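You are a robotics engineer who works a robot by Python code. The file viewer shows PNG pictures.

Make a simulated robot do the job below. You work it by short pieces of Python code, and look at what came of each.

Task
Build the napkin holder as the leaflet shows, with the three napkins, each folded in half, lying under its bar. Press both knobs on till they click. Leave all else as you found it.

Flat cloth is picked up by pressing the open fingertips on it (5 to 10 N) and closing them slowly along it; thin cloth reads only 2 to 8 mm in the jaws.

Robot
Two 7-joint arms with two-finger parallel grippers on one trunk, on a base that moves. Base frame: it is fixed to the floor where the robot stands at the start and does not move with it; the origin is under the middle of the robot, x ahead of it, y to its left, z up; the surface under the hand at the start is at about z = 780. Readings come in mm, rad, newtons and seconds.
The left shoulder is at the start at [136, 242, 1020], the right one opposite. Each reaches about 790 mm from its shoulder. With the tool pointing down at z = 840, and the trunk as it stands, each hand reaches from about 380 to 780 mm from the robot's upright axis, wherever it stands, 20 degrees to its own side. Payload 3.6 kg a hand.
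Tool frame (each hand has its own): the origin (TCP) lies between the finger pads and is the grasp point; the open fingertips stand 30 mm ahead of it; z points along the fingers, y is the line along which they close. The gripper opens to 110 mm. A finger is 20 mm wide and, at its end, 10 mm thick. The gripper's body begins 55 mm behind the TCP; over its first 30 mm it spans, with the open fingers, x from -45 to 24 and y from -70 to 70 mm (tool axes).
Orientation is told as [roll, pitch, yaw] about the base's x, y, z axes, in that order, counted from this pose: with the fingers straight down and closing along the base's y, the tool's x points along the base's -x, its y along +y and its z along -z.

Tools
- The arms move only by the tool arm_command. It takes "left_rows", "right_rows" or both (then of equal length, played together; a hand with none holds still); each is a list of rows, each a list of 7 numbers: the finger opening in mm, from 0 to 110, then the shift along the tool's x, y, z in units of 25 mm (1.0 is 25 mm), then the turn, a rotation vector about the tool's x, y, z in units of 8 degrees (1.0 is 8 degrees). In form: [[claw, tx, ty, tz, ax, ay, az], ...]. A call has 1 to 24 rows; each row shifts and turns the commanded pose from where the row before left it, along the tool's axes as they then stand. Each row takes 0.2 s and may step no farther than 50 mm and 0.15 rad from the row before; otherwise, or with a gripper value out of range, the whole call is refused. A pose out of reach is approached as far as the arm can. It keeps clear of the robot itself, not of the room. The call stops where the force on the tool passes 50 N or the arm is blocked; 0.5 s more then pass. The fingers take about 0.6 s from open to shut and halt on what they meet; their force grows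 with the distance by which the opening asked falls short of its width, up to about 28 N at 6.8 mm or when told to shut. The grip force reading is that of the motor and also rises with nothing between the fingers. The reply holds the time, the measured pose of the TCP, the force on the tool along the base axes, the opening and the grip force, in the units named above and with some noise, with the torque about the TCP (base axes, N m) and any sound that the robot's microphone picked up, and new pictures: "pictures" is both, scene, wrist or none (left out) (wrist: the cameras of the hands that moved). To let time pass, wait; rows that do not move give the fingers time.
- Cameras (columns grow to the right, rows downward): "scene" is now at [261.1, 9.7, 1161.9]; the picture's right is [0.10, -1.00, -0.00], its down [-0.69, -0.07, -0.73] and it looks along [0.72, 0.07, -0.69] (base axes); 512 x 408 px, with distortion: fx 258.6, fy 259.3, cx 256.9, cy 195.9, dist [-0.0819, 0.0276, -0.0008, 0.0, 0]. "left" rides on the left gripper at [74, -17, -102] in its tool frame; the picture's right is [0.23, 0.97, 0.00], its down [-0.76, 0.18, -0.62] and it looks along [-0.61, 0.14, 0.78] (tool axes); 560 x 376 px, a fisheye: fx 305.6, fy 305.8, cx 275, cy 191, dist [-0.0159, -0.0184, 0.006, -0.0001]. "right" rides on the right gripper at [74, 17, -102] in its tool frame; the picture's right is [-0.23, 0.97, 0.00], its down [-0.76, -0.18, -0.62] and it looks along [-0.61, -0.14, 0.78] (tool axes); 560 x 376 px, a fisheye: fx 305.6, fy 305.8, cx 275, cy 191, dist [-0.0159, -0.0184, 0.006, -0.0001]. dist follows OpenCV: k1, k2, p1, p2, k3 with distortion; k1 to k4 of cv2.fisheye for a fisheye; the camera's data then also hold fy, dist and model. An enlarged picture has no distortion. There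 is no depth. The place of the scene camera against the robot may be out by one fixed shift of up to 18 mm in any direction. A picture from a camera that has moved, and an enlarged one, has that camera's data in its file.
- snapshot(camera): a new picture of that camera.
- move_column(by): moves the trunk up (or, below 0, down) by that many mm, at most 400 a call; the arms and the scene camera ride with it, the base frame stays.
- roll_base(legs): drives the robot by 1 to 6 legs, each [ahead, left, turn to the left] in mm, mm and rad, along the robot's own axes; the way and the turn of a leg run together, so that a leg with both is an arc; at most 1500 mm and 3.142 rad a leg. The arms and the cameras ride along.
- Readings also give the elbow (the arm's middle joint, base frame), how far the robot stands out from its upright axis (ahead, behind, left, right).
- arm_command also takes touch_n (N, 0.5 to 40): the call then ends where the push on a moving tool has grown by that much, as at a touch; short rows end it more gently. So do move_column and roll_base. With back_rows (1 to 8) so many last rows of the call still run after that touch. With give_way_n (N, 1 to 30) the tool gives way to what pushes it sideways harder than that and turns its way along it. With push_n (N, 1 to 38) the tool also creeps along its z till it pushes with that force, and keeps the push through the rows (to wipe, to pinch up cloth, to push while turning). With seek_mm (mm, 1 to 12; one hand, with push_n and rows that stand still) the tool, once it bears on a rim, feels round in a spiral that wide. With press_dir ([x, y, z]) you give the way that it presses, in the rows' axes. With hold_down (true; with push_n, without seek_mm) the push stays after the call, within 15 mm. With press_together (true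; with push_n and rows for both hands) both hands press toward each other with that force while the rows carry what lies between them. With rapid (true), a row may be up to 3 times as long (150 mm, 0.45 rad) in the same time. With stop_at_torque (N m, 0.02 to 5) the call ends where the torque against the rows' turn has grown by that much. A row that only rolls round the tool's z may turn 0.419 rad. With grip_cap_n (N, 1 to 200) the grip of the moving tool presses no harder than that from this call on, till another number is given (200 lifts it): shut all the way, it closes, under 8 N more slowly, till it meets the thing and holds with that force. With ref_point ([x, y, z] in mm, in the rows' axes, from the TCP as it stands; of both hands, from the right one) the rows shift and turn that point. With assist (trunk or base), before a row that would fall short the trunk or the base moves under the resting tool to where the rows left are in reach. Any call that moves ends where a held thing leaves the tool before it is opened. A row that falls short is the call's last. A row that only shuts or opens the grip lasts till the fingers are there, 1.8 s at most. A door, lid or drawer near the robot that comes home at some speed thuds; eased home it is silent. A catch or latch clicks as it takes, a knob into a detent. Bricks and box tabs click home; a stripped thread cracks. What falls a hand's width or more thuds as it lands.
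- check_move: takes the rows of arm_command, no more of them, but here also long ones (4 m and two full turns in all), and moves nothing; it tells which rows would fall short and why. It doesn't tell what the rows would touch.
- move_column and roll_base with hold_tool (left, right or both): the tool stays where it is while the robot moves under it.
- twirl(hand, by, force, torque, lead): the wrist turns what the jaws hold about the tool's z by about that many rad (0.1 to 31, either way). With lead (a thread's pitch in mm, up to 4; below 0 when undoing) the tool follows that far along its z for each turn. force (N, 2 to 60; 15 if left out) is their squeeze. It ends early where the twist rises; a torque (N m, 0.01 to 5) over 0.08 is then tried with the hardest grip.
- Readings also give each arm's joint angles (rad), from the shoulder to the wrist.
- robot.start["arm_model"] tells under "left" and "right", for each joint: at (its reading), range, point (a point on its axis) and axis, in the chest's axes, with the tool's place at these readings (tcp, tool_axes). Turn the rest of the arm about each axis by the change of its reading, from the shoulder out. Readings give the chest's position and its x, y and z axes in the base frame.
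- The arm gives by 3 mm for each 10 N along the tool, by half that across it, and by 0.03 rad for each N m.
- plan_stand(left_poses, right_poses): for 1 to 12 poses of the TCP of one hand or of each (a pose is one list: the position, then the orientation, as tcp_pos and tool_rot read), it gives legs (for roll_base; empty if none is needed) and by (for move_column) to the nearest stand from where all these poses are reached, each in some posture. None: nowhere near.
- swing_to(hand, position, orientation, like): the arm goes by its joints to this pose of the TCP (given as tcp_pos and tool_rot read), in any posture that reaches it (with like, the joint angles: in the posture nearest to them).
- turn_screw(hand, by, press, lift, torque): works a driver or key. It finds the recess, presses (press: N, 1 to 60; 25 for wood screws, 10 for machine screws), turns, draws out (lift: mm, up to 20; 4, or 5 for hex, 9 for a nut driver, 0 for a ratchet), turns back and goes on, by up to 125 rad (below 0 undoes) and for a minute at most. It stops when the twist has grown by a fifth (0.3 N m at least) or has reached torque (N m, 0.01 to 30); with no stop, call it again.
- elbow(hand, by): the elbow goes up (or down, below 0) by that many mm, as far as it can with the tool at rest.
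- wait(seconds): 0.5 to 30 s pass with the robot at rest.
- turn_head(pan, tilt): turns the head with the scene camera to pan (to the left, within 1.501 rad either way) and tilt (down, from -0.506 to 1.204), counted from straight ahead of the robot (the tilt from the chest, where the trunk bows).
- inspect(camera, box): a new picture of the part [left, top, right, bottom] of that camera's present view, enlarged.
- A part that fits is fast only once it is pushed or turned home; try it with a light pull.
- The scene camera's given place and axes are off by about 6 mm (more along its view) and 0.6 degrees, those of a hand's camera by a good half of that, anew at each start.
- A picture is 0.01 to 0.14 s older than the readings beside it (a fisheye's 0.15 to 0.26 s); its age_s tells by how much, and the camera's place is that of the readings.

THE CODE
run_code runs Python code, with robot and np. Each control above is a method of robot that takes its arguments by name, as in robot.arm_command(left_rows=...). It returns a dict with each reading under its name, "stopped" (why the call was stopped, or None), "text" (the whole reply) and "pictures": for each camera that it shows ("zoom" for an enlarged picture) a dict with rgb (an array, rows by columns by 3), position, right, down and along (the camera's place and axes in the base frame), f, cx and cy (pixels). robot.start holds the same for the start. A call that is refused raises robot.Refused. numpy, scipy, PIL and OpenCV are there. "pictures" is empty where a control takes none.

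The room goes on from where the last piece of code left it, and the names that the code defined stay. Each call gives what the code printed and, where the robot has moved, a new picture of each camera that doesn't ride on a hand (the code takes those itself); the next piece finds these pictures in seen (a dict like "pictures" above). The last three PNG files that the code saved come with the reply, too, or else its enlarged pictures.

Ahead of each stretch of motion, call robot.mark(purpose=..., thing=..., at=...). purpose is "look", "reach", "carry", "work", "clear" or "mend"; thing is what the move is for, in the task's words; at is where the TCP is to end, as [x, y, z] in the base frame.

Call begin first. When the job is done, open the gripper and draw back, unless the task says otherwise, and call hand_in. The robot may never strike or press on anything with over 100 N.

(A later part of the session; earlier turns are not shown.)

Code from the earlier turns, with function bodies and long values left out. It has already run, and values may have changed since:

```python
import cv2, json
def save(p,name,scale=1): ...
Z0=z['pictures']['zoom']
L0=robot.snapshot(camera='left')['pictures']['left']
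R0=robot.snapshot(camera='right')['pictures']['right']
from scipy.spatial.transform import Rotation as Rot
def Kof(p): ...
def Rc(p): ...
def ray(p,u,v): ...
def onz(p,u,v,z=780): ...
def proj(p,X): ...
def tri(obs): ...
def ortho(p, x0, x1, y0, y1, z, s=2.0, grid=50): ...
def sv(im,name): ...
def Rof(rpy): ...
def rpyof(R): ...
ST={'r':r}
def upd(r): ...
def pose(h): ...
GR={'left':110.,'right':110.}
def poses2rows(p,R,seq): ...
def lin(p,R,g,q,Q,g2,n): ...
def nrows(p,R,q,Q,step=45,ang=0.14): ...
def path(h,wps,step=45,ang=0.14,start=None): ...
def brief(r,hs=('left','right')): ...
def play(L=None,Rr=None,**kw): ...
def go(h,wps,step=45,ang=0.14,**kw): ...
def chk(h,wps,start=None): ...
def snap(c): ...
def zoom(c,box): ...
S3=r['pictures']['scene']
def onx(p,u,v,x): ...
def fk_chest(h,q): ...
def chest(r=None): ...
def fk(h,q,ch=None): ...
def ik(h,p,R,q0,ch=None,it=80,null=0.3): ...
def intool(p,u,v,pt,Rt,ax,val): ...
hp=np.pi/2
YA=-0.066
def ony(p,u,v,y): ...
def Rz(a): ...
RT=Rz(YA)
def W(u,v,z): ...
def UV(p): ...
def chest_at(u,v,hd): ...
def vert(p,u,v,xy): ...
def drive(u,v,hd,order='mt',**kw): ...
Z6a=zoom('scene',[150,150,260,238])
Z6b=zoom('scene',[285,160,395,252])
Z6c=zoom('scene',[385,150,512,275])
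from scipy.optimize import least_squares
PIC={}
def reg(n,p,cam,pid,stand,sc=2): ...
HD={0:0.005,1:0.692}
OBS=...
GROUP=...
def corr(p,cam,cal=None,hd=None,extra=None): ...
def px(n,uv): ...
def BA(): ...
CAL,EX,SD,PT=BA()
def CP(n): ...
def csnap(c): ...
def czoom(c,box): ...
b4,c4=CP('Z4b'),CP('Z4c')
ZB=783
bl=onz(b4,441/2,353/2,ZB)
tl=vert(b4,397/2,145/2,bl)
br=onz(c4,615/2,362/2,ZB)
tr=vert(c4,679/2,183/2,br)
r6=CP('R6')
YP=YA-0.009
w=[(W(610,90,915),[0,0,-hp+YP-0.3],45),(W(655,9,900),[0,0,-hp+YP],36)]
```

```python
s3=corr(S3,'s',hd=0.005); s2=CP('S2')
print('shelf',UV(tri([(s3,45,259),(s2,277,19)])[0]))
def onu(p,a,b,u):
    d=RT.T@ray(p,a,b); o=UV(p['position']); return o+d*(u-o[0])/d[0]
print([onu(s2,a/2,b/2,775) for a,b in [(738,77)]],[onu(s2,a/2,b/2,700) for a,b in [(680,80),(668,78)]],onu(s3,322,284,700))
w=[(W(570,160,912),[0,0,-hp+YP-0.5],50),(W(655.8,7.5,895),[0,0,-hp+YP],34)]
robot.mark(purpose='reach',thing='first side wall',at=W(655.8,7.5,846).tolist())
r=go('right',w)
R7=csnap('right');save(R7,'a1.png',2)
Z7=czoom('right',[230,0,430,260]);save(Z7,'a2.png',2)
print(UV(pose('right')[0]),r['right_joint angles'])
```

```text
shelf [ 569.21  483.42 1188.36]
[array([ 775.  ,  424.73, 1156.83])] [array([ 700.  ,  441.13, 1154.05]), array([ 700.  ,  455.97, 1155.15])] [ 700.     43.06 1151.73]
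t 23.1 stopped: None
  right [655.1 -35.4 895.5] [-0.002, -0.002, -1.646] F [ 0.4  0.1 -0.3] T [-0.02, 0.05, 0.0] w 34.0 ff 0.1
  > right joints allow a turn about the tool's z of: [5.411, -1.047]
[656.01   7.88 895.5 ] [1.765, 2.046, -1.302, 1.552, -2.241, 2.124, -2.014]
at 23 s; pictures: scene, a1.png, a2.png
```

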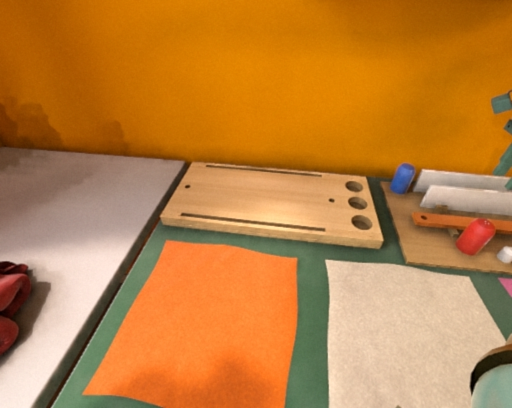

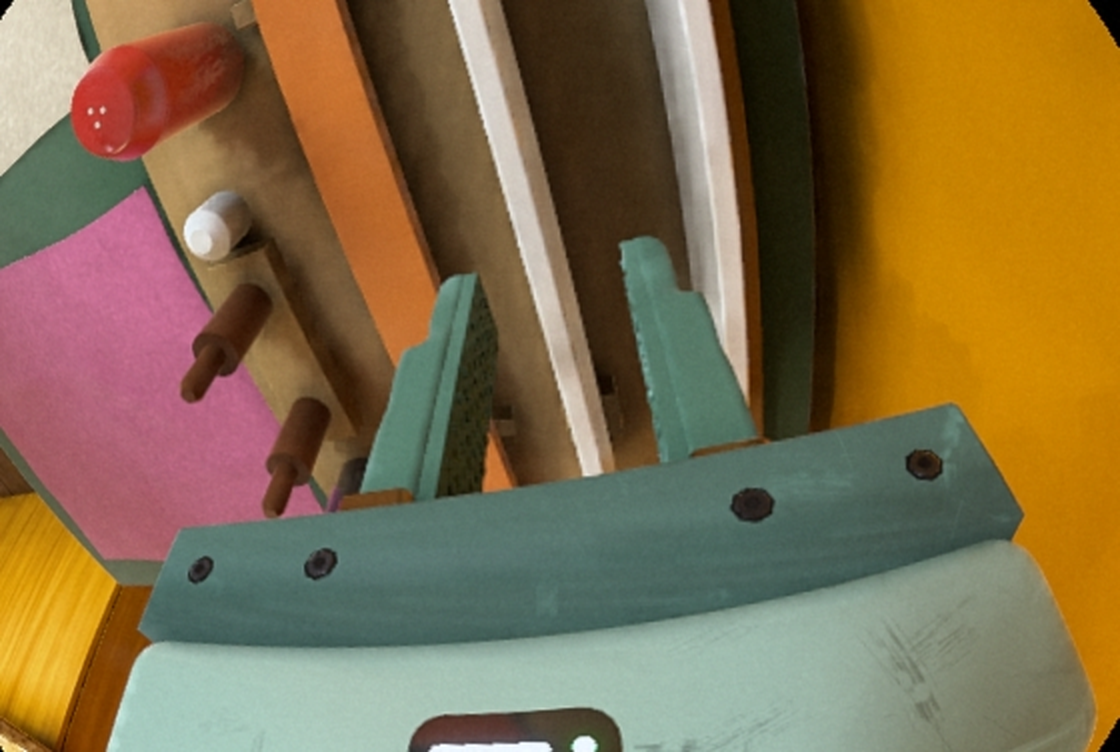

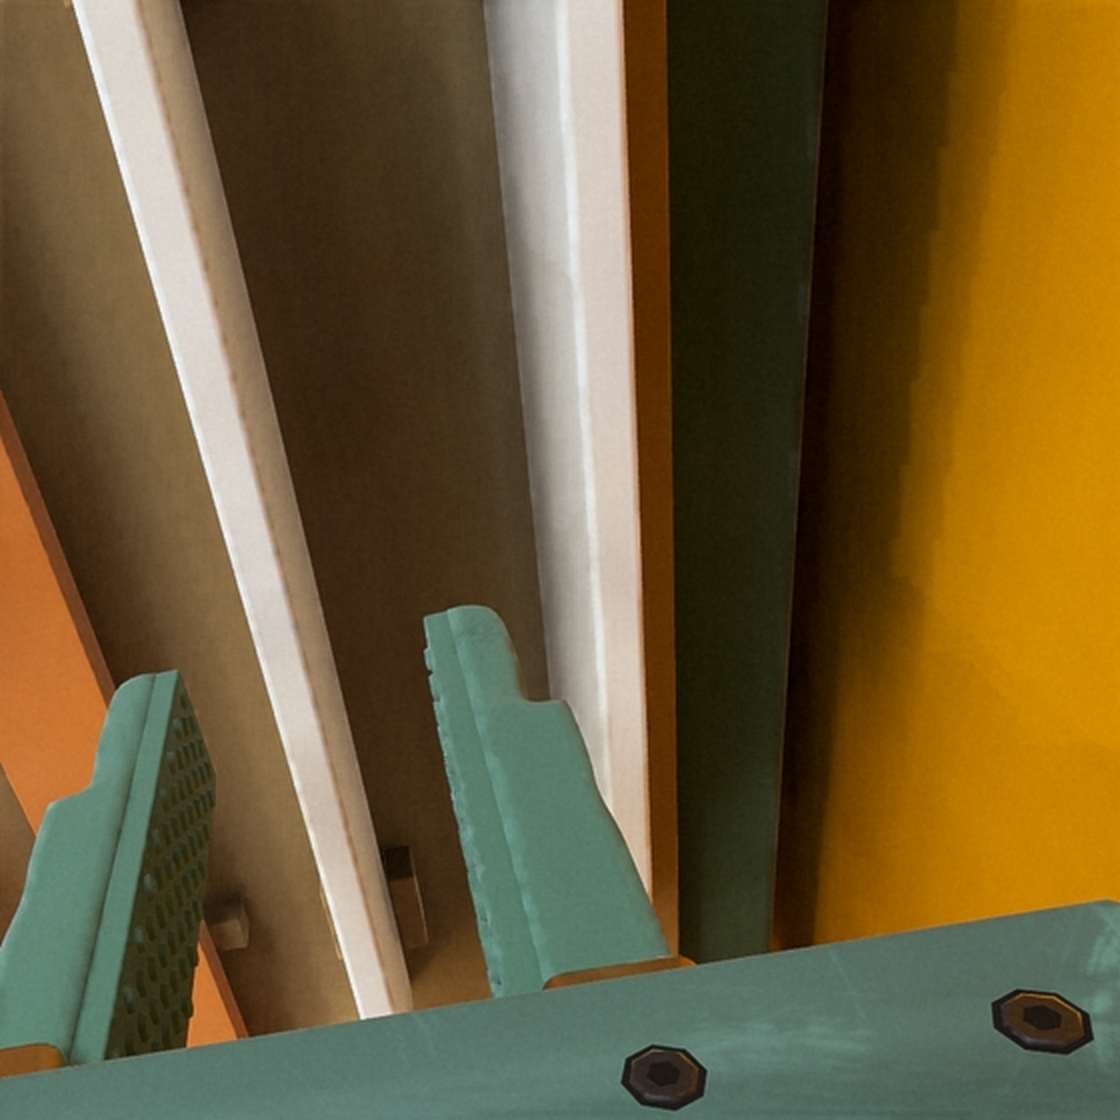

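```python
p,R=pose('right')
for a,b in [(178,670),(215,775),(424,617)]: print('tip',intool(Z7,a/2,b/2,p,R,2,30))
for a,b in [(74,0),(358,1018),(143,0),(392,1014),(558,0),(620,0),(605,780),(648,780)]: print(UV(onz(Z7,a/2,b/2,839.5)))
for a,b in [(180,0),(412,1000),(484,0),(548,690)]: print('bot',UV(onz(Z7,a/2,b/2,783)))
print('table far edge',UV(onz(Z7,826/2,0,777)),UV(onz(Z7,770/2,940/2,777)))
print('red',UV(onz(R7,97/2,115/2,851.2)),'k1',UV(onz(R7,201/2,241/2,807.3)))
```

```text
tip [ 12.34 -14.87  30.  ]
tip [ -6.14 -14.68  30.  ]
tip [12.48 20.57 30.  ]
[649.62  94.56 839.5 ]
[647.1 -84.5 839.5]
[657.52  92.66 839.5 ]
[654.7  -85.01 839.5 ]
[705.06  81.22 839.5 ]
[712.16  79.52 839.5 ]
[704.22 -32.51 839.5 ]
[711.93 -34.37 839.5 ]
bot [657.13  94.01 783.  ]
bot [ 654.43 -141.2   783.  ]
bot [704.39  82.64 783.  ]
bot [703.17 -45.49 783.  ]
table far edge [759.9   69.43 777.  ] [ 759.45 -147.24  777.  ]
red [543.72  98.11 851.2 ] k1 [526.44  35.91 807.3 ]
at 23 s; pictures: none, as the robot has not moved
```

```python
R7r=snap('right');Z7r=zoom('right',[230,0,430,260])
reg('R7',R7r,'r','r7',1);reg('Z7',Z7r,'r','r7',1)
OBS['red']['R7']=(98,115);OBS['k1']['R7']=(201,241);OBS['pFL']['R7']=(143,186)
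OBS['post1']=dict(R7=(190,394),Z4b=(967,467),Z4c=(189,418),Z0=(702,628))
OBS['post2']=dict(R7=(272,511),Z4c=(439,432),Z0=(957,660))
OBS['NRb'].pop('R6'); OBS['NR']['R6']=(541,131)
OBS['pNR']=OBS['pNR']
# fingertip corners: (picture, opening, sx, sy, pixel)
TIPS=[('R0',109.9,1,-1,(345,307)),('R0',109.9,1,1,(772,216)),('R0',109.9,-1,-1,(370,361)),('R6',59.9,1,-1,(429,286)),('R6',59.9,1,1,(675,234)),('R6',59.9,-1,-1,(452,343)),
('Z7',34,1,-1,(178,670)),('Z7',34,-1,-1,(215,775)),('Z7',34,1,1,(424,617)),
('L0',109.9,1,-1,(327,229)),('L0',109.9,1,1,(756,316)),('L0',109.9,-1,1,(729,372)),('L5',40,1,-1,(464,250)),('L5',40,1,1,(631,286)),('L5',40,-1,1,(611,345))]
NOM={}
for cam,P_,h in (('r',R0,'right'),('l',L0,'left')):
    Rt=Rof(robot.start[h+'_tool_rot']); NOM[cam]=(Rt.T@(P_['position']-np.array(robot.start[h+'_tcp_pos'])),Rt.T@Rc(P_)); print(NOM[cam])
def BA():
    names=list(OBS); pids=sorted({v[2] for v in PIC.values()}); stands=sorted({v[3] for v in PIC.values()})
    loc=[(i,n,Rc(PIC[n][0]).T@ray(PIC[n][0],*px(n,uv))) for i,k in enumerate(names) for n,uv in OBS[k].items()]
    tl=[(PIC[n][1],w,sx,sy,Rc(PIC[n][0]).T@ray(PIC[n][0],*px(n,uv)),PIC[n][0]['f']) for n,w,sx,sy,uv in TIPS]
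    X0=np.array([PT[k] if k in PT else tri([(PIC[n][0],*px(n,uv)) for n,uv in OBS[k].items()])[0] for k in names])
    def unpack(x):
        cal={'s':x[:6],'l':x[6:12],'r':x[12:18],'sh':x[18:21],'tip':x[21:24]};o=24
        ex={p:x[o+6*i:o+6*i+6] for i,p in enumerate(pids)};o+=6*len(pids)
        sd={s:x[o+3*i:o+3*i+3] for i,s in enumerate(stands)};o+=3*len(stands)
        return cal,ex,sd,x[o:].reshape(-1,3)
    base={n:(np.array(v[0]['position'],float),Rc(v[0])) for n,v in PIC.items()}
    rv=lambda a: cv2.Rodrigues(np.array(a)/1000)[0]
    def f(x):
        cal,ex,sd,X=unpack(x);res=[];C={}
        for n,(p,cam,pid,s,sc) in PIC.items():
            o,R=base[n];c=cal[cam];o=o+R@c[:3]+ex[pid][:3];R=rv(ex[pid][3:])@R@rv(c[3:])
            if cam=='s': o=o+rv([0,0,HD[s]*1000])@cal['sh']
            Rs=rv([0,0,sd[s][2]]);C[n]=(Rs@o+[sd[s][0],sd[s][1],0],Rs@R)
        for i,n,d in loc:
            v=C[n][1].T@(X[i]-C[n][0]);v/=np.linalg.norm(v); res+=list((v-d)*PIC[n][0]['f']/(0.8 if 'model' in PIC[n][0] else 1.0))
        t=cal['tip']
        for cam,w,sx,sy,d,ff in tl:
            o,R=NOM[cam];c=cal[cam];o=o+R@c[:3];R=R@rv(c[3:])
            v=R.T@(np.array([sx*(9.5+t[0]),sy*(w/2+t[1]),30+t[2]])-o);v/=np.linalg.norm(v);res+=list((v-d)*ff/0.8)
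        res+=list(t/[.7,.4,.7])
        res+=list(cal['s']/[4,4,6,7,7,7])+list(cal['l']/[2.5,2.5,3,4,4,4])+list(cal['r']/[2.5,2.5,3,4,4,4])+list(cal['sh']/8)
        for p,e in ex.items(): res+=list(e/([1,1,1,1.5,1.5,1.5] if p[0]=='s' else [2,2,2,4,4,4]))
        for s,e in sd.items(): res+=list(e/(0.01 if s==1 else np.array([3,3,4.])))
        for g in GROUP.values():
            z=X[[names.index(k) for k in g],2]; res+=list((z-z.mean())/0.4)
        return np.array(res)
    x0=np.r_[np.zeros(24+6*len(pids)+3*len(stands)),X0.ravel()]
    s=least_squares(f,x0,loss='soft_l1',f_scale=1.5,max_nfev=40)
    cal,ex,sd,X=unpack(s.x); ff=f(s.x);rr=np.linalg.norm(ff[:3*len(loc)].reshape(-1,3),axis=1)
    print('rms',rr.mean(),[(names[loc[j][0]],loc[j][1],round(float(rr[j]),1)) for j in np.argsort(-rr)[:6]])
    print('tips',np.linalg.norm(ff[3*len(loc):3*len(loc)+3*len(tl)].reshape(-1,3),axis=1))
    print(cal);print(sd); return cal,ex,sd,dict(zip(names,X))
CAL,EX,SD,PT=BA()
for k,v in PT.items(): print(k,UV(v))
print({k:v for k,v in EX.items() if k[0]=='r'})
Z7=corr(Z7r,'r')
for a,b in [(74,0),(358,1018),(143,0),(392,1014),(558,0),(620,0),(605,780),(648,780)]: print(UV(onz(Z7,a/2,b/2,840)))
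```

```text
(array([  73.53,   17.29, -101.05]), array([[-0.23, -0.76, -0.61],
       [ 0.97, -0.18, -0.14],
       [-0.  , -0.62,  0.78]]))
(array([  74.47,  -16.85, -101.63]), array([[ 0.23, -0.76, -0.61],
       [ 0.97,  0.18,  0.14],
       [-0.  , -0.62,  0.78]]))
rms 0.3968830053224776 [('bNL', 'R6', 1.5), ('bNL', 'Z6c', 1.4), ('pFR', 'L0', 1.1), ('red', 'R6', 1.1), ('FL', 'Z2', 1.0), ('NR', 'Z2', 1.0)]
tips [1.24 1.2  0.3  1.11 0.67 0.71 0.29 0.39 0.34 0.57 1.05 1.71 1.65 0.35 0.44]
{'s': array([-1.54,  1.23, -8.51,  8.  ,  0.16,  0.92]), 'l': array([ 1.98, -1.88, -1.59,  1.35, -2.78,  5.11]), 'r': array([-2.14,  0.95, -2.06,  5.22,  1.43,  0.26]), 'sh': array([-4.61, -5.69, -7.04]), 'tip': array([-0.13,  0.87,  0.06])}
{0: array([ 1.89, -1.82, -1.54]), 1: array([-0.,  0.,  0.])}
hL [627.56 663.09 801.35]
nsLo [537.68 646.82 801.29]
nsLi [546.52 647.06 801.3 ]
fsLi [709.03 645.09 801.26]
fsLo [717.83 645.38 801.23]
NL [530.36 685.51 801.29]
FL [725.11 683.71 801.43]
hR [624.72 347.31 801.31]
p1 [567.81 293.59 801.37]
p2 [623.62 293.32 801.34]
p3 [679.76 292.79 801.28]
nsRo [534.96 364.94 801.35]
nsRi [543.58 365.24 801.33]
fsRi [706.1  363.42 801.31]
fsRo [715.   363.52 801.31]
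NR [526.21 261.83 801.4 ]
NRb [526.88 261.49 777.63]
FR [721.66 259.55 801.34]
bNL [500.55 218.8  781.51]
bFL [734.64 215.65 782.12]
barL [596.16 166.81 803.07]
barR [ 592.55 -149.12  803.72]
red [543.96  96.94 851.44]
black [ 530.16 -120.14  851.37]
blue [705.84 182.29 851.94]
k1 [527.82  35.98 808.38]
pnBL [649.28 147.26 784.67]
wFL [490.15 363.21 777.53]
oFR [486.54 414.35 777.57]
wNL [238.9  372.64 777.53]
wFR [483.65 114.43 777.59]
pFL [487.69  63.64 777.65]
pFR [ 481.63 -185.84  777.55]
pNR [ 229.61 -175.32  777.64]
pNL [236.55  72.5  777.6 ]
oNL [241.49 670.92 777.57]
post1 [529.55   0.83 858.48]
post2 [528.68 -59.06 858.61]
{'r0': array([-2.33,  2.59, -0.49,  3.84,  2.45,  3.7 ]), 'r5': array([ 0.07,  0.64, -0.15,  1.42,  0.8 ,  2.28]), 'r7': array([ 1.24,  0.54, -0.68,  1.56, -2.97, -0.12])}
[647.75  92.45 840.  ]
[644.89 -86.64 840.  ]
[655.66  90.54 840.  ]
[652.49 -87.18 840.  ]
[703.26  78.98 840.  ]
[710.38  77.26 840.  ]
[702.16 -34.88 840.  ]
[709.88 -36.76 840.  ]
at 23 s; pictures: 078_zoom.png
```

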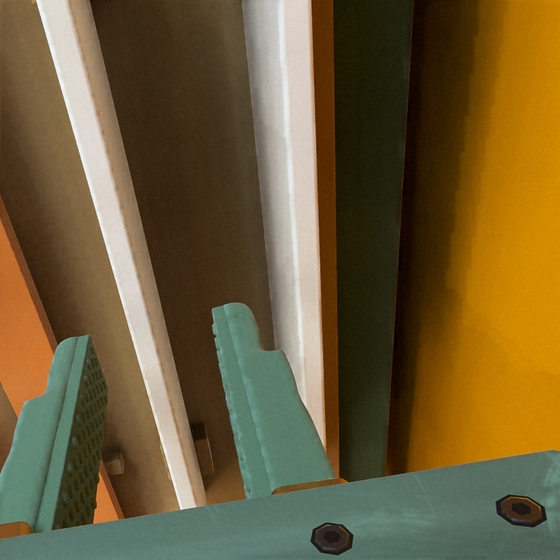

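```python
Yp=[0,0,-hp+YA-0.016]
r=go('right',[(W(650.3,6.7,845),Yp,24,3),(None,None,0,1)],touch_n=None) if False else go('right',[(W(650.3,6.7,845),Yp,24,3)])
r=go('right',[(None,None,0,1)])
print(UV(pose('right')[0]))
```

```text
t 24.2 stopped: None
  right [649.8 -36.7 844.9] [-0.004, -0.002, -1.653] F [-0.3 -0.2  0.1] T [0.02, -0.04, 0.0] w 24.0 ff 0.0
  > right joints allow a turn about the tool's z of: [5.236, -1.222]
t 24.9 stopped: None
  right [648.5 -36.8 845.6] [0.004, 0.0, -1.653] F [-0.6 -0.5  1.6] T [0.03, 0.02, 0.03] w 7.6 ff 28.1
  > left_mean force: [-0.14, 0.42, -0.26]
  > right_mean force: [-0.8, -0.22, 0.36]
  > right joints allow a turn about the tool's z of: [5.236, -1.222]
[649.52   6.05 845.6 ]
at 25 s; pictures: scene
```

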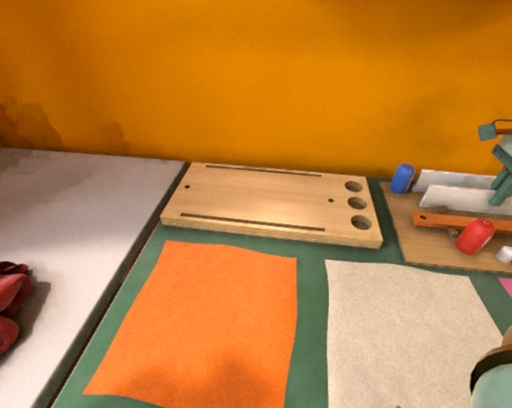

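```python
Ys=[0,0,-hp+YA-0.010]
w=[(W(649.8,6.5,868),Yp,0,2),(W(645,30,888),Yp,0,1),(W(625,280,888),Ys),(W(548,490,884),Ys),(W(540.7,506,870),Ys,0,2)]
c=chk('right',w);print(c)
if 'short' not in c:
    robot.mark(purpose='carry',thing='first side wall',at=W(540.7,506,846).tolist())
    r=go('right',w)
    print(UV(pose('right')[0]),r['right_joint angles'],UV(r['right_elbow']))
    R8=csnap('right');save(R8,'a1.png',2)
    Z8a=czoom('scene',[160,165,240,229]);save(Z8a,'a2.png',2)
    Z8b=czoom('scene',[280,175,360,239]);save(Z8b,'a3.png',2)
```

```text
every row is in reach
t 28.6 stopped: None
  right [572.5 469.5 869.7] [-0.003, 0.001, -1.648] F [-0.1 -0.1 -0.9] T [0.01, 0.01, 0.01] w 7.6 ff 27.9
  > right joints allow a turn about the tool's z of: [3.84, -2.618]
[540.29 506.24 869.7 ] [1.843, 0.932, -1.368, 1.95, -2.283, 2.14, -0.527] [ 568.66  220.99 1014.9 ]
at 29 s; pictures: scene, a1.png, a2.png, a3.png
```

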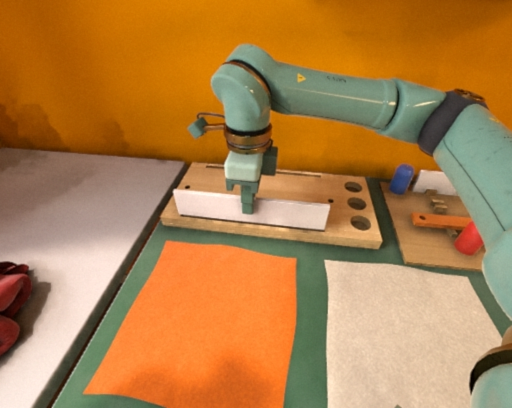

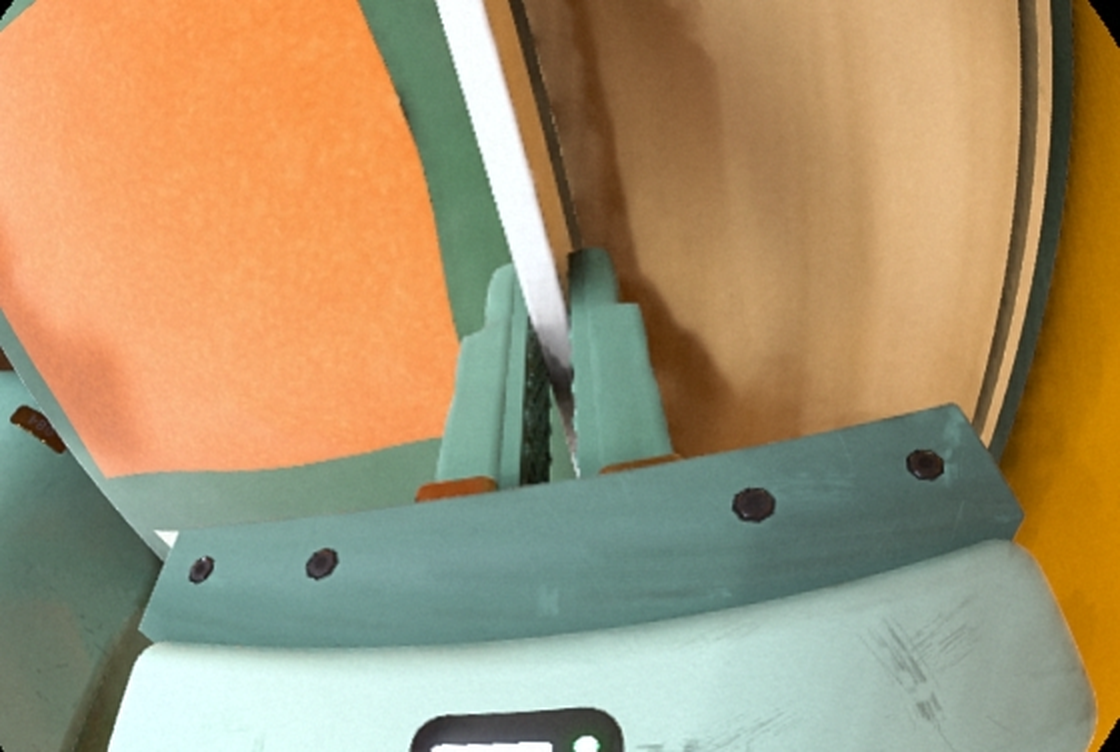

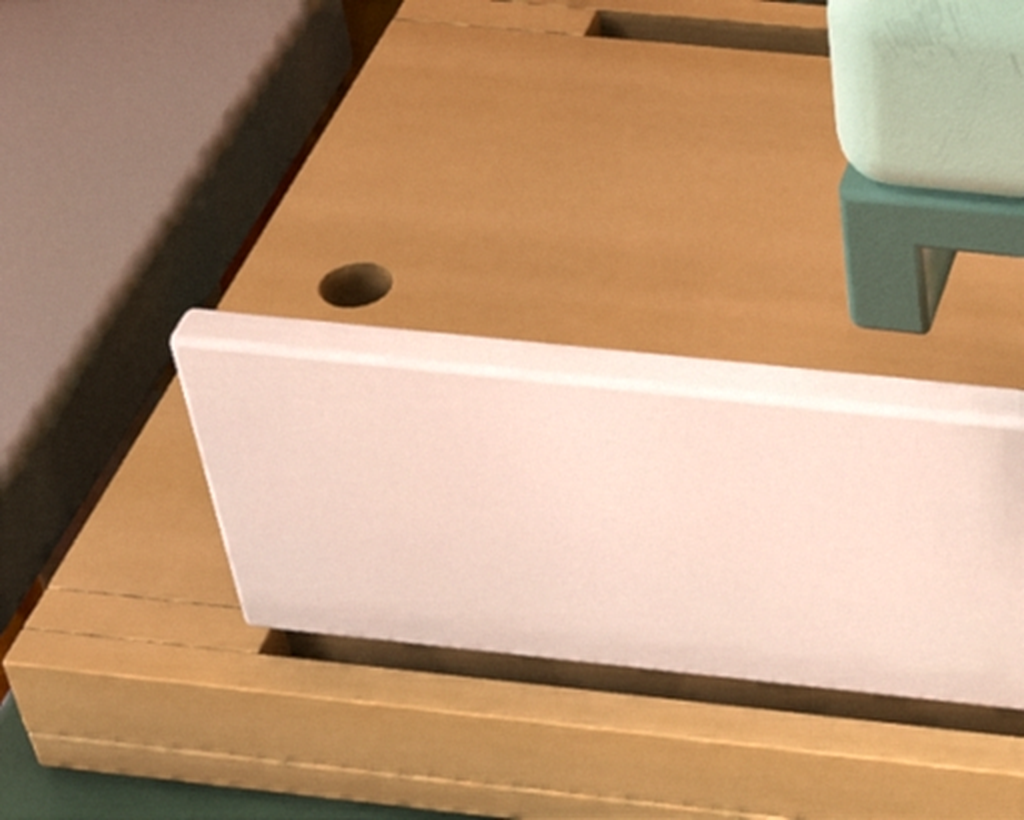

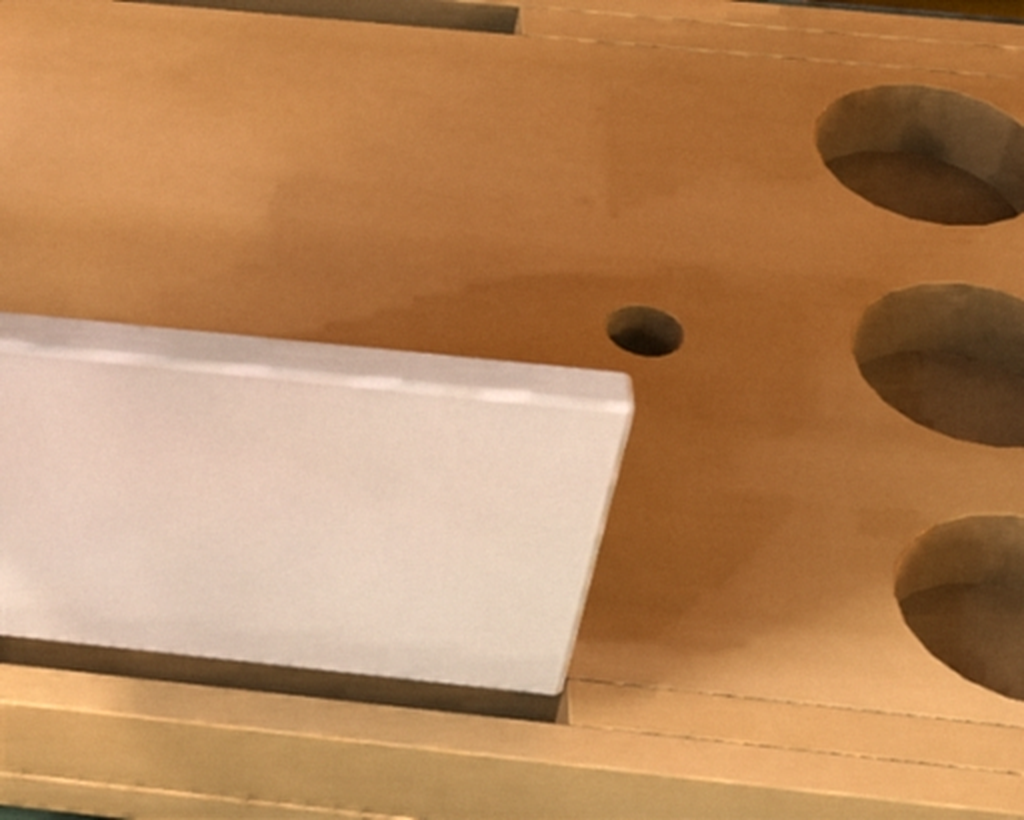

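```python
Z8=czoom('right',[195,0,335,140]);save(Z8,'a1.png',2)
print('slot ends',UV(onz(Z8a,257/2,654/2,801.3)),UV(onz(Z8b,570/2,724/2,801.3)))
for u0 in (535,537,539):
    print(u0,onu(Z8a,244/2,624/2,u0+1.4),onu(Z8a,170/2,347/2,u0+1.4),onu(Z8b,563/2,696/2,u0-1.4),onu(Z8b,634/2,412/2,u0-1.4))
```

```text
slot ends [537.68 647.88 801.3 ] [535.5  365.36 801.3 ]
535 [536.4  647.87 809.14] [536.4  647.31 864.94] [533.6  367.81 809.18] [533.6  368.02 865.82]
537 [538.4  649.08 807.01] [538.4  648.51 863.14] [535.6  367.33 807.03] [535.6  367.54 864.01]
539 [540.4  650.29 804.88] [540.4  649.72 861.34] [537.6  366.85 804.88] [537.6  367.06 862.2 ]
at 29 s; pictures: a1.png
```

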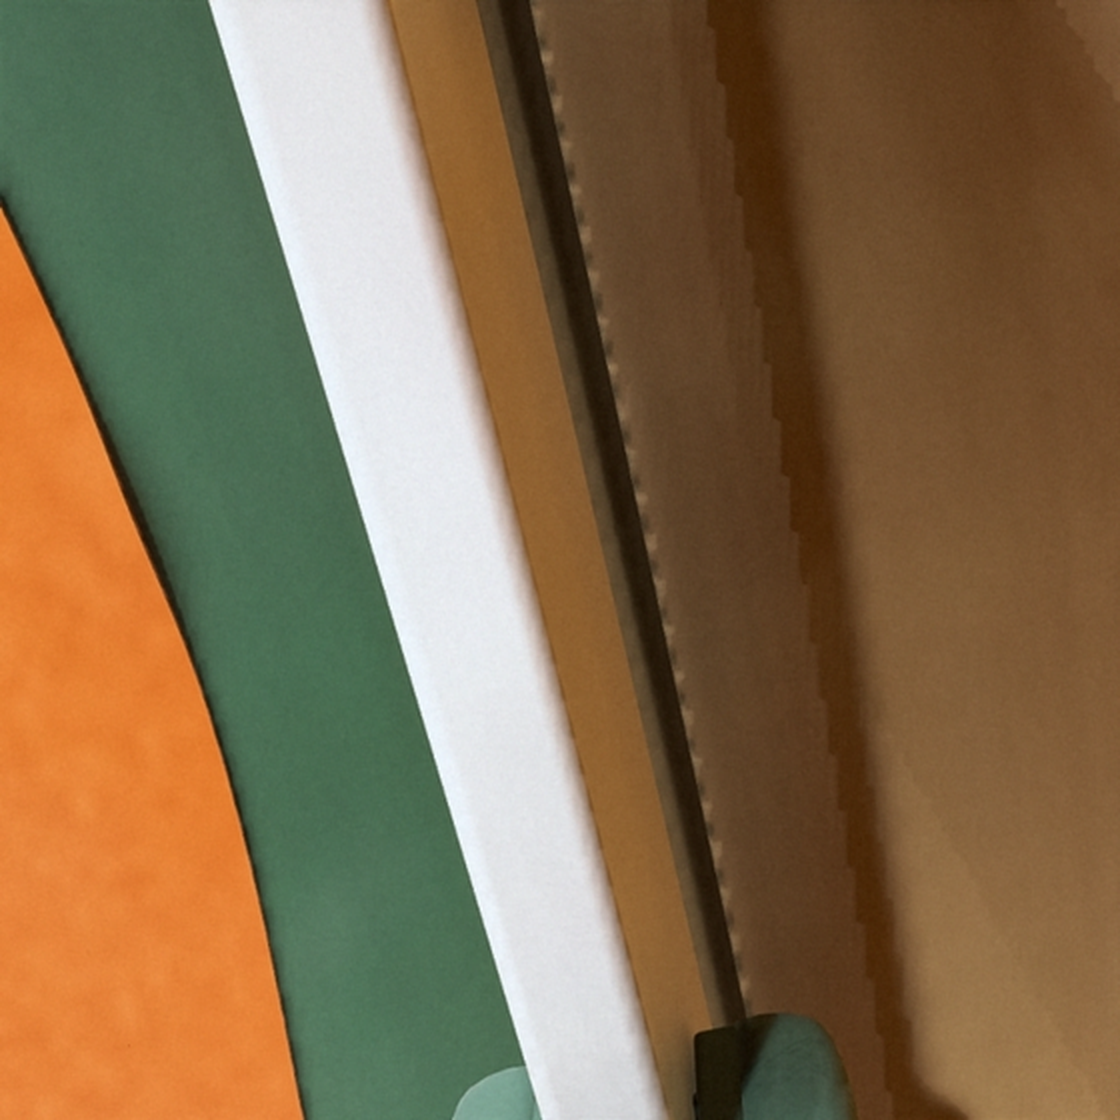

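```python
for zb in (808.5,):
    print('bottom edge',UV(onz(Z8,474/2,0,zb)),UV(onz(Z8,710/2,1025/2,zb)))
    print('top far edge',UV(onz(Z8,388/2,0,zb+56.3)),UV(onz(Z8,668/2,1118/2,zb+56.3)))
    print('top near edge',UV(onz(Z8,209/2,0,zb+56.3)),UV(onz(Z8,540/2,1118/2,zb+56.3)))
print('slot far edge',UV(onz(Z8,533/2,0,801.3)),UV(onz(Z8,748/2,1015/2,801.3)))
print('slot floor near edge',UV(onz(Z8,497/2,0,785.3)),UV(onz(Z8,600/2,440/2,785.3)))
print(UV(Z8['position']))
```

```text
bottom edge [545.02 580.04 808.5 ] [544.45 501.66 808.5 ]
top far edge [545.33 581.1  864.8 ] [544.78 523.   864.8 ]
top near edge [537.48 583.   864.8 ] [536.9  524.91 864.8 ]
slot far edge [548.61 579.02 801.3 ] [547.71 498.37 801.3 ]
slot floor near edge [545.09 579.56 785.3 ] [545.23 547.59 785.3 ]
[556.95 580.45 973.01]
at 29 s; pictures: none, as the robot has not moved
```

```python
def rel(h,steps,**kw):
    # steps: (du,dv,dz,dyaw,grip,n) in table axes
    p,R=pose(h);w=[]
    for s in steps:
        s=list(s)+[0,None,None][len(s)-3:]
        p=p+W(*s[:3]);R=Rz(s[3])@R
        w.append((p,R,s[4]) if s[5] is None else (p,R,s[4],s[5]))
    r=go(h,w,**kw);print('  uv',UV(pose(h)[0]));return r
r=rel('right',[(2.85,-1.0,-4,-0.003,None,2),(0,0,-6,0,None,2),(0,0,-17,0,None,4)],touch_n=8)
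Z9a=czoom('scene',[160,165,240,229]);save(Z9a,'a2.png',2)
Z9b=czoom('scene',[280,175,360,239]);save(Z9b,'a3.png',2)
Z9=czoom('right',[195,0,335,140]);save(Z9,'a1.png',2)
```

```text
t 31.0 stopped: stopped in row 8 (right hand): the force on the tool changed by as much as was asked; the commanded pose now lies on the row's line, as far along as the tool got
  right [575.1 468.  846.8] [-0.003, 0.0, -1.648] F [-1.6 -1.   1.9] T [-0.04, 0.03, -0.02] w 7.6 ff 28.5
  > right joints allow a turn about the tool's z of: [3.84, -2.618]
  > stopped in row 8 (right hand): the force on the tool changed by as much as was asked; the commanded pose now lies on the row's line, as far along as the tool got
  uv [542.98 504.91 846.8 ]
at 31 s; pictures: scene, a2.png, a3.png, a1.png
```

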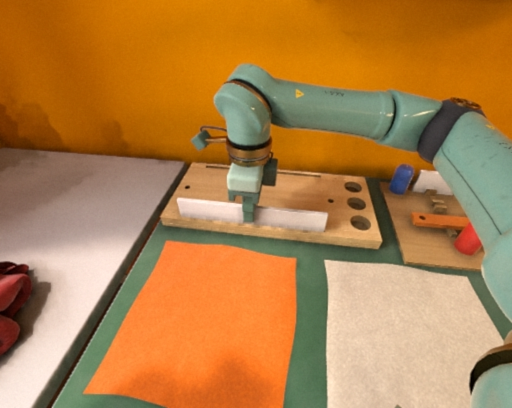

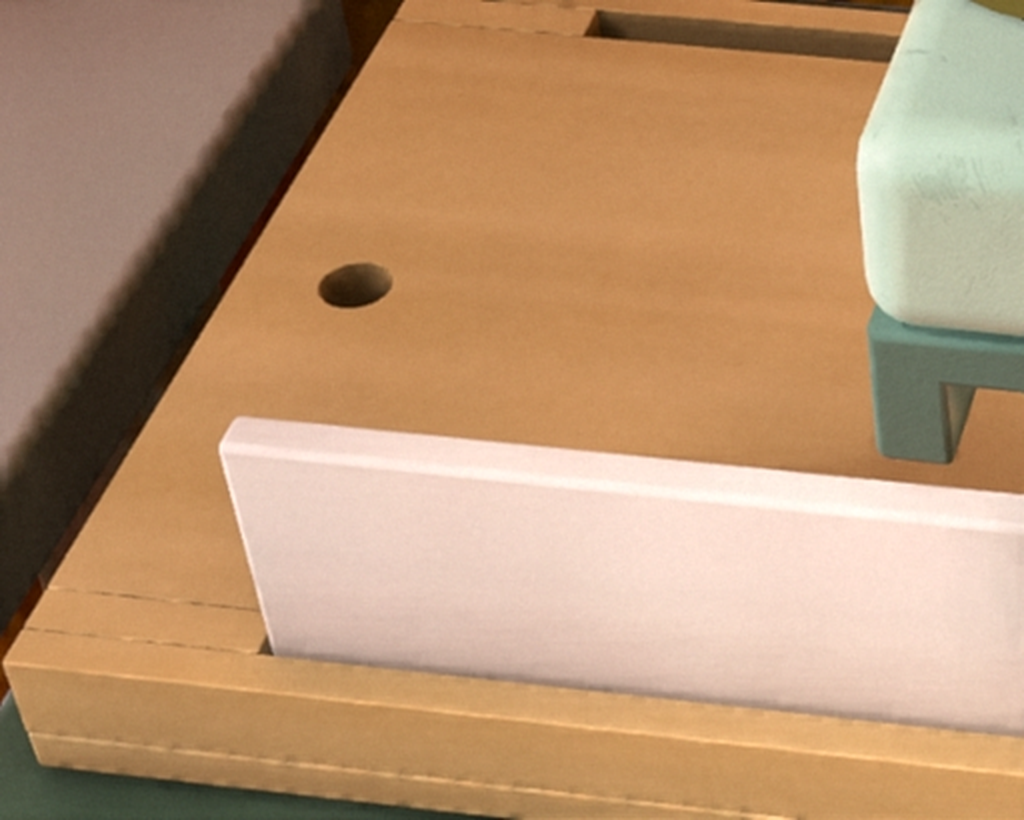

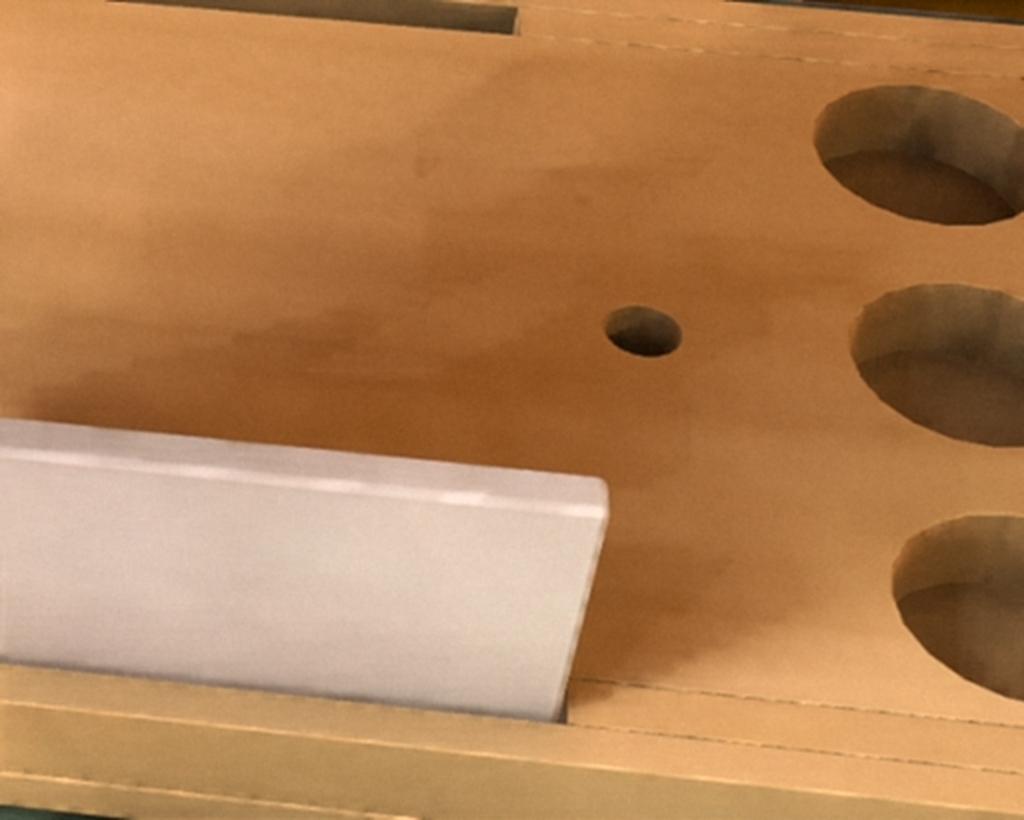

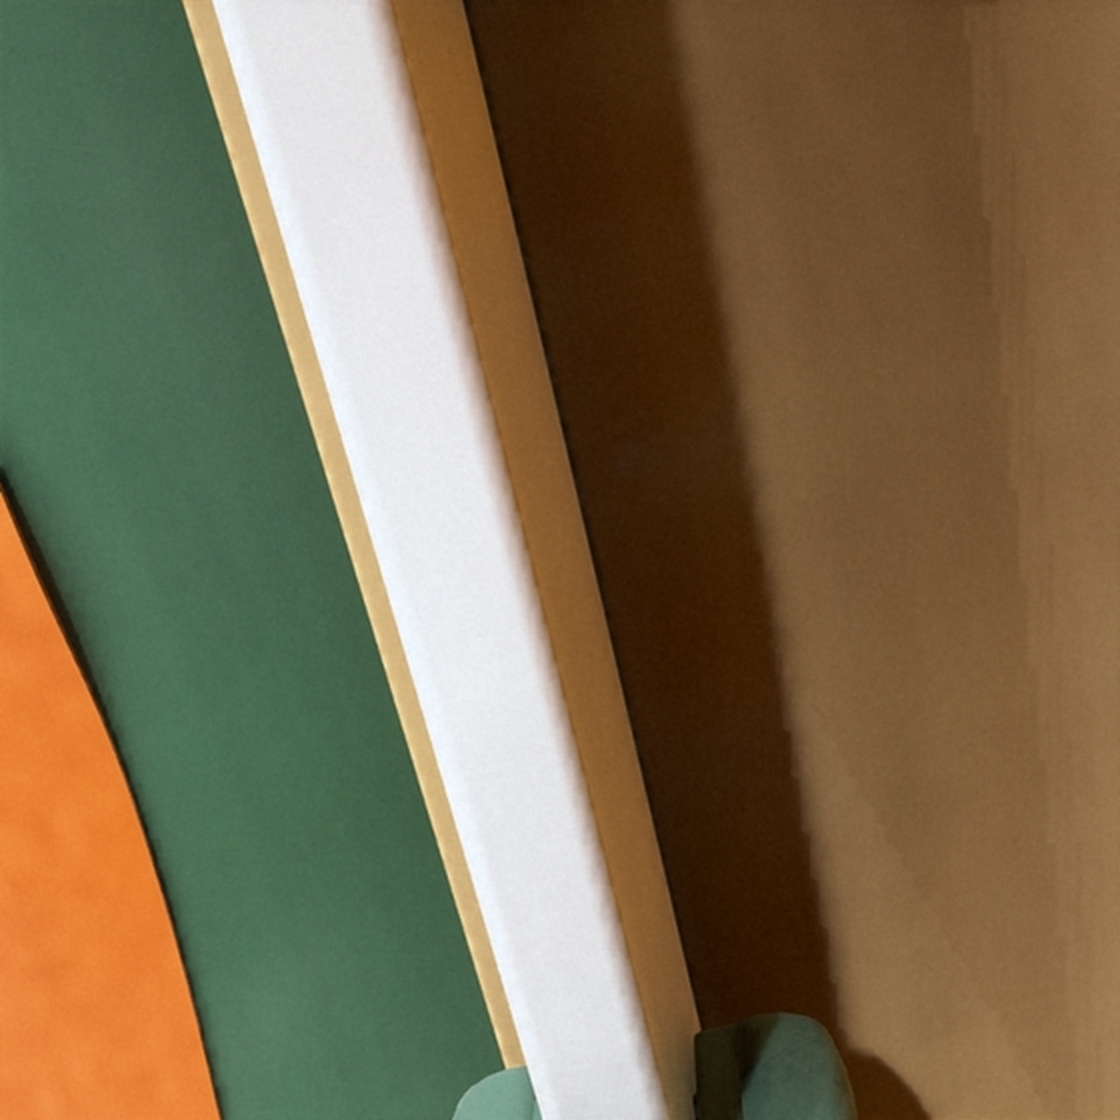

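```python
a6=CP('Z6a')
c=onz(a6,98/2,620/2,801.3); print('seam',UV(vert(a6,119/2,673/2,c)),UV(vert(a6,126/2,696/2,c)))
print(onu(Z9a,219/2,453/2,538.1),onu(Z9b,608/2,518/2,535.9))
robot.mark(purpose='work',thing='first side wall',at=W(543,505,844).tolist())
def still(h,n,g=None,**kw):
    g=GR[h] if g is None else g; GR[h]=g
    r=upd(robot.arm_command(**{h+'_rows':[[g,0,0,0,0,0,0]]*n},**kw)); brief(r,(h,)); print('  uv',UV(pose(h)[0])); return r
r=still('right',5,push_n=20)
Z9a=czoom('scene',[160,165,240,229]);save(Z9a,'a2.png',2)
Z9b=czoom('scene',[280,175,360,239]);save(Z9b,'a3.png',2)
```

```text
seam [530.55 685.05 784.64] [530.42 685.22 777.39]
[538.1  645.24 843.38] [535.9  367.12 843.54]
t 32.2 stopped: None
  right [574.7 468.1 846.7] [0.002, 0.003, -1.647] F [-0.6 -3.5 20. ] T [-0.12, -0.02, 0.0] w 7.6 ff 28.1
  > left_mean force: [-0.39, 0.26, -0.03]
  > right_mean force: [-0.86, -2.6, 15.91]
  > right joints allow a turn about the tool's z of: [3.84, -2.618]
  uv [542.58 504.98 846.7 ]
at 32 s; pictures: scene, a2.png, a3.png
```

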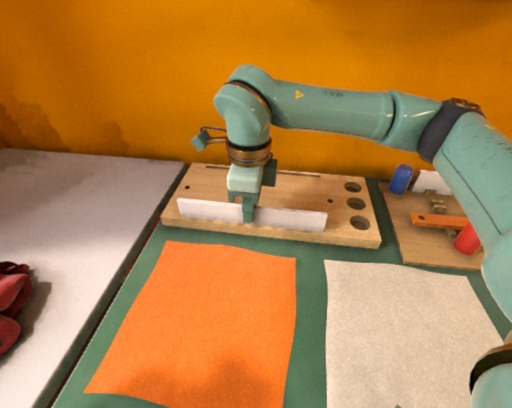

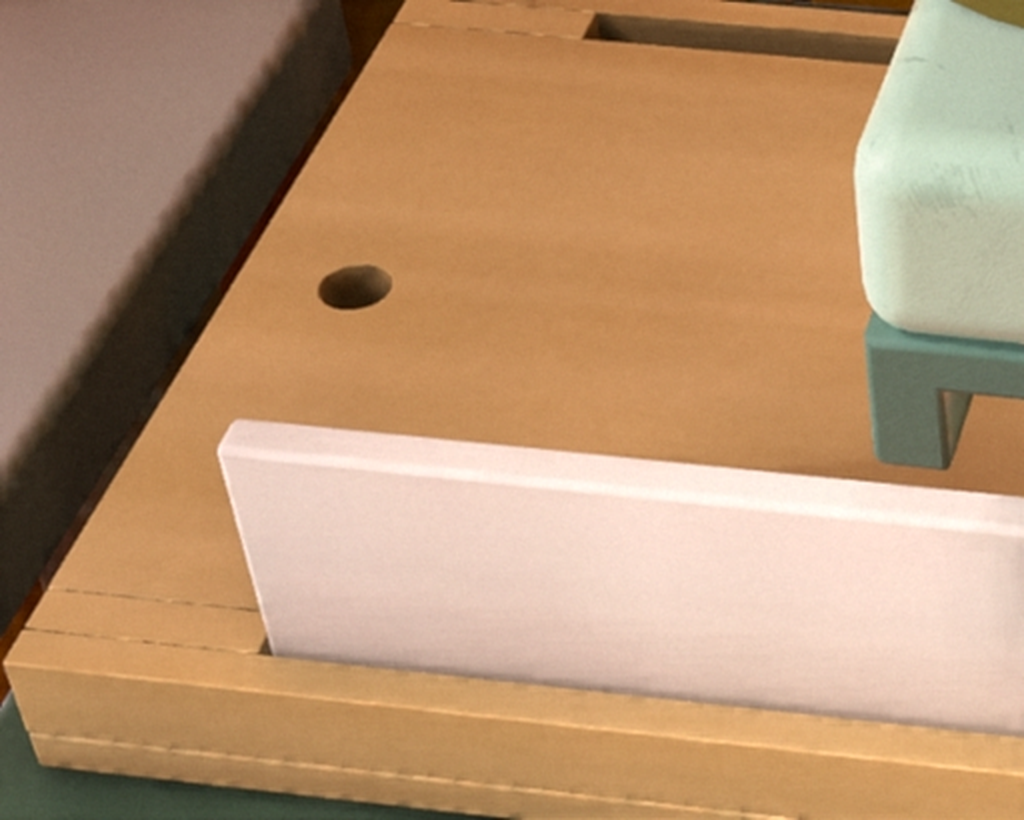

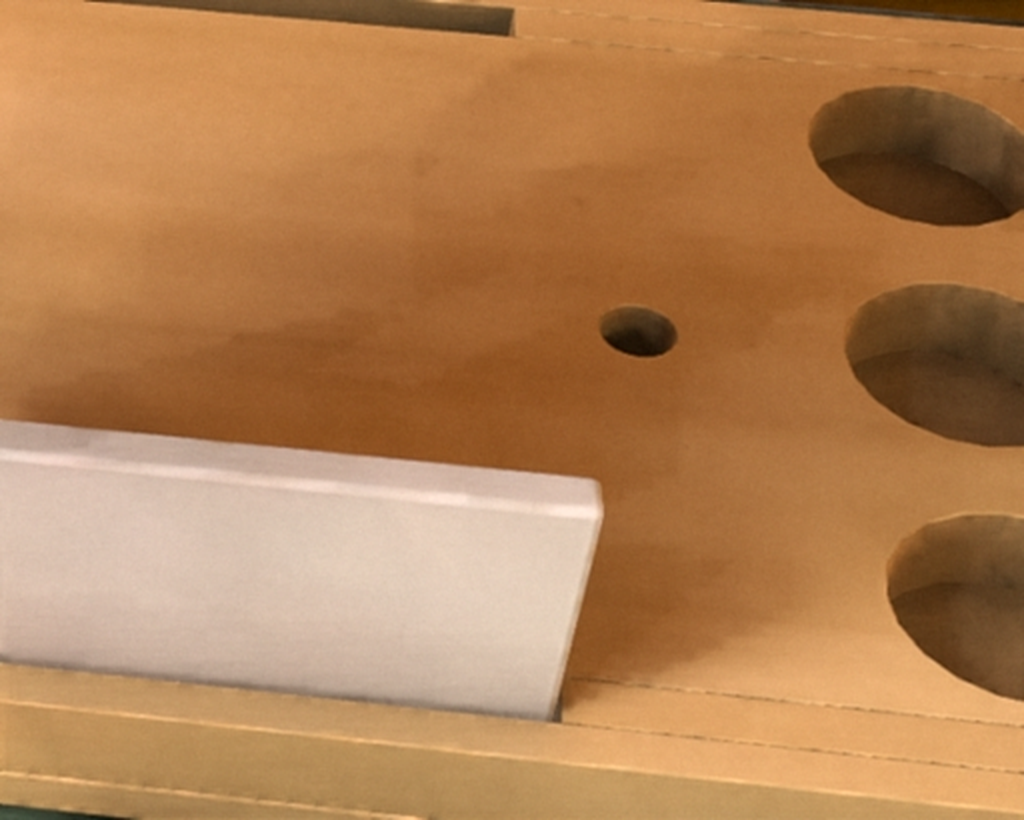

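```python
b6=CP('Z6b')
def circ(c,rad,z,n=72): 
    a=np.linspace(0,2*np.pi,n); return np.stack([c[0]+rad*np.cos(a),c[1]+rad*np.sin(a),np.full(n,z)],1)
def draw(p,curves,sc=2):
    im=cv2.resize(p['rgb'],None,fx=sc,fy=sc,interpolation=cv2.INTER_CUBIC)
    for X,col in curves:
        uv=(proj(p,X)+.5)*sc-.5
        for a in uv: cv2.circle(im,(int(round(a[0])),int(round(a[1]))),1,col,-1)
    return im
cur=[]
for k in ('p1','p2','p3'): cur+=[(circ(PT[k],20,801.3),(0,255,0)),(circ(PT[k],20,787.3),(0,255,255)),(circ(PT[k],20,784.6),(255,0,255))]
cur+=[(circ(PT['hR'],6,801.3,30),(0,255,0))]
sv(draw(b6,cur,4)[300:1350,700:1700],'a1.png')
save(czoom('right',[470,0,560,110]),'a2.png',1)
```

```text
at 32 s; pictures: a1.png, a2.png
```

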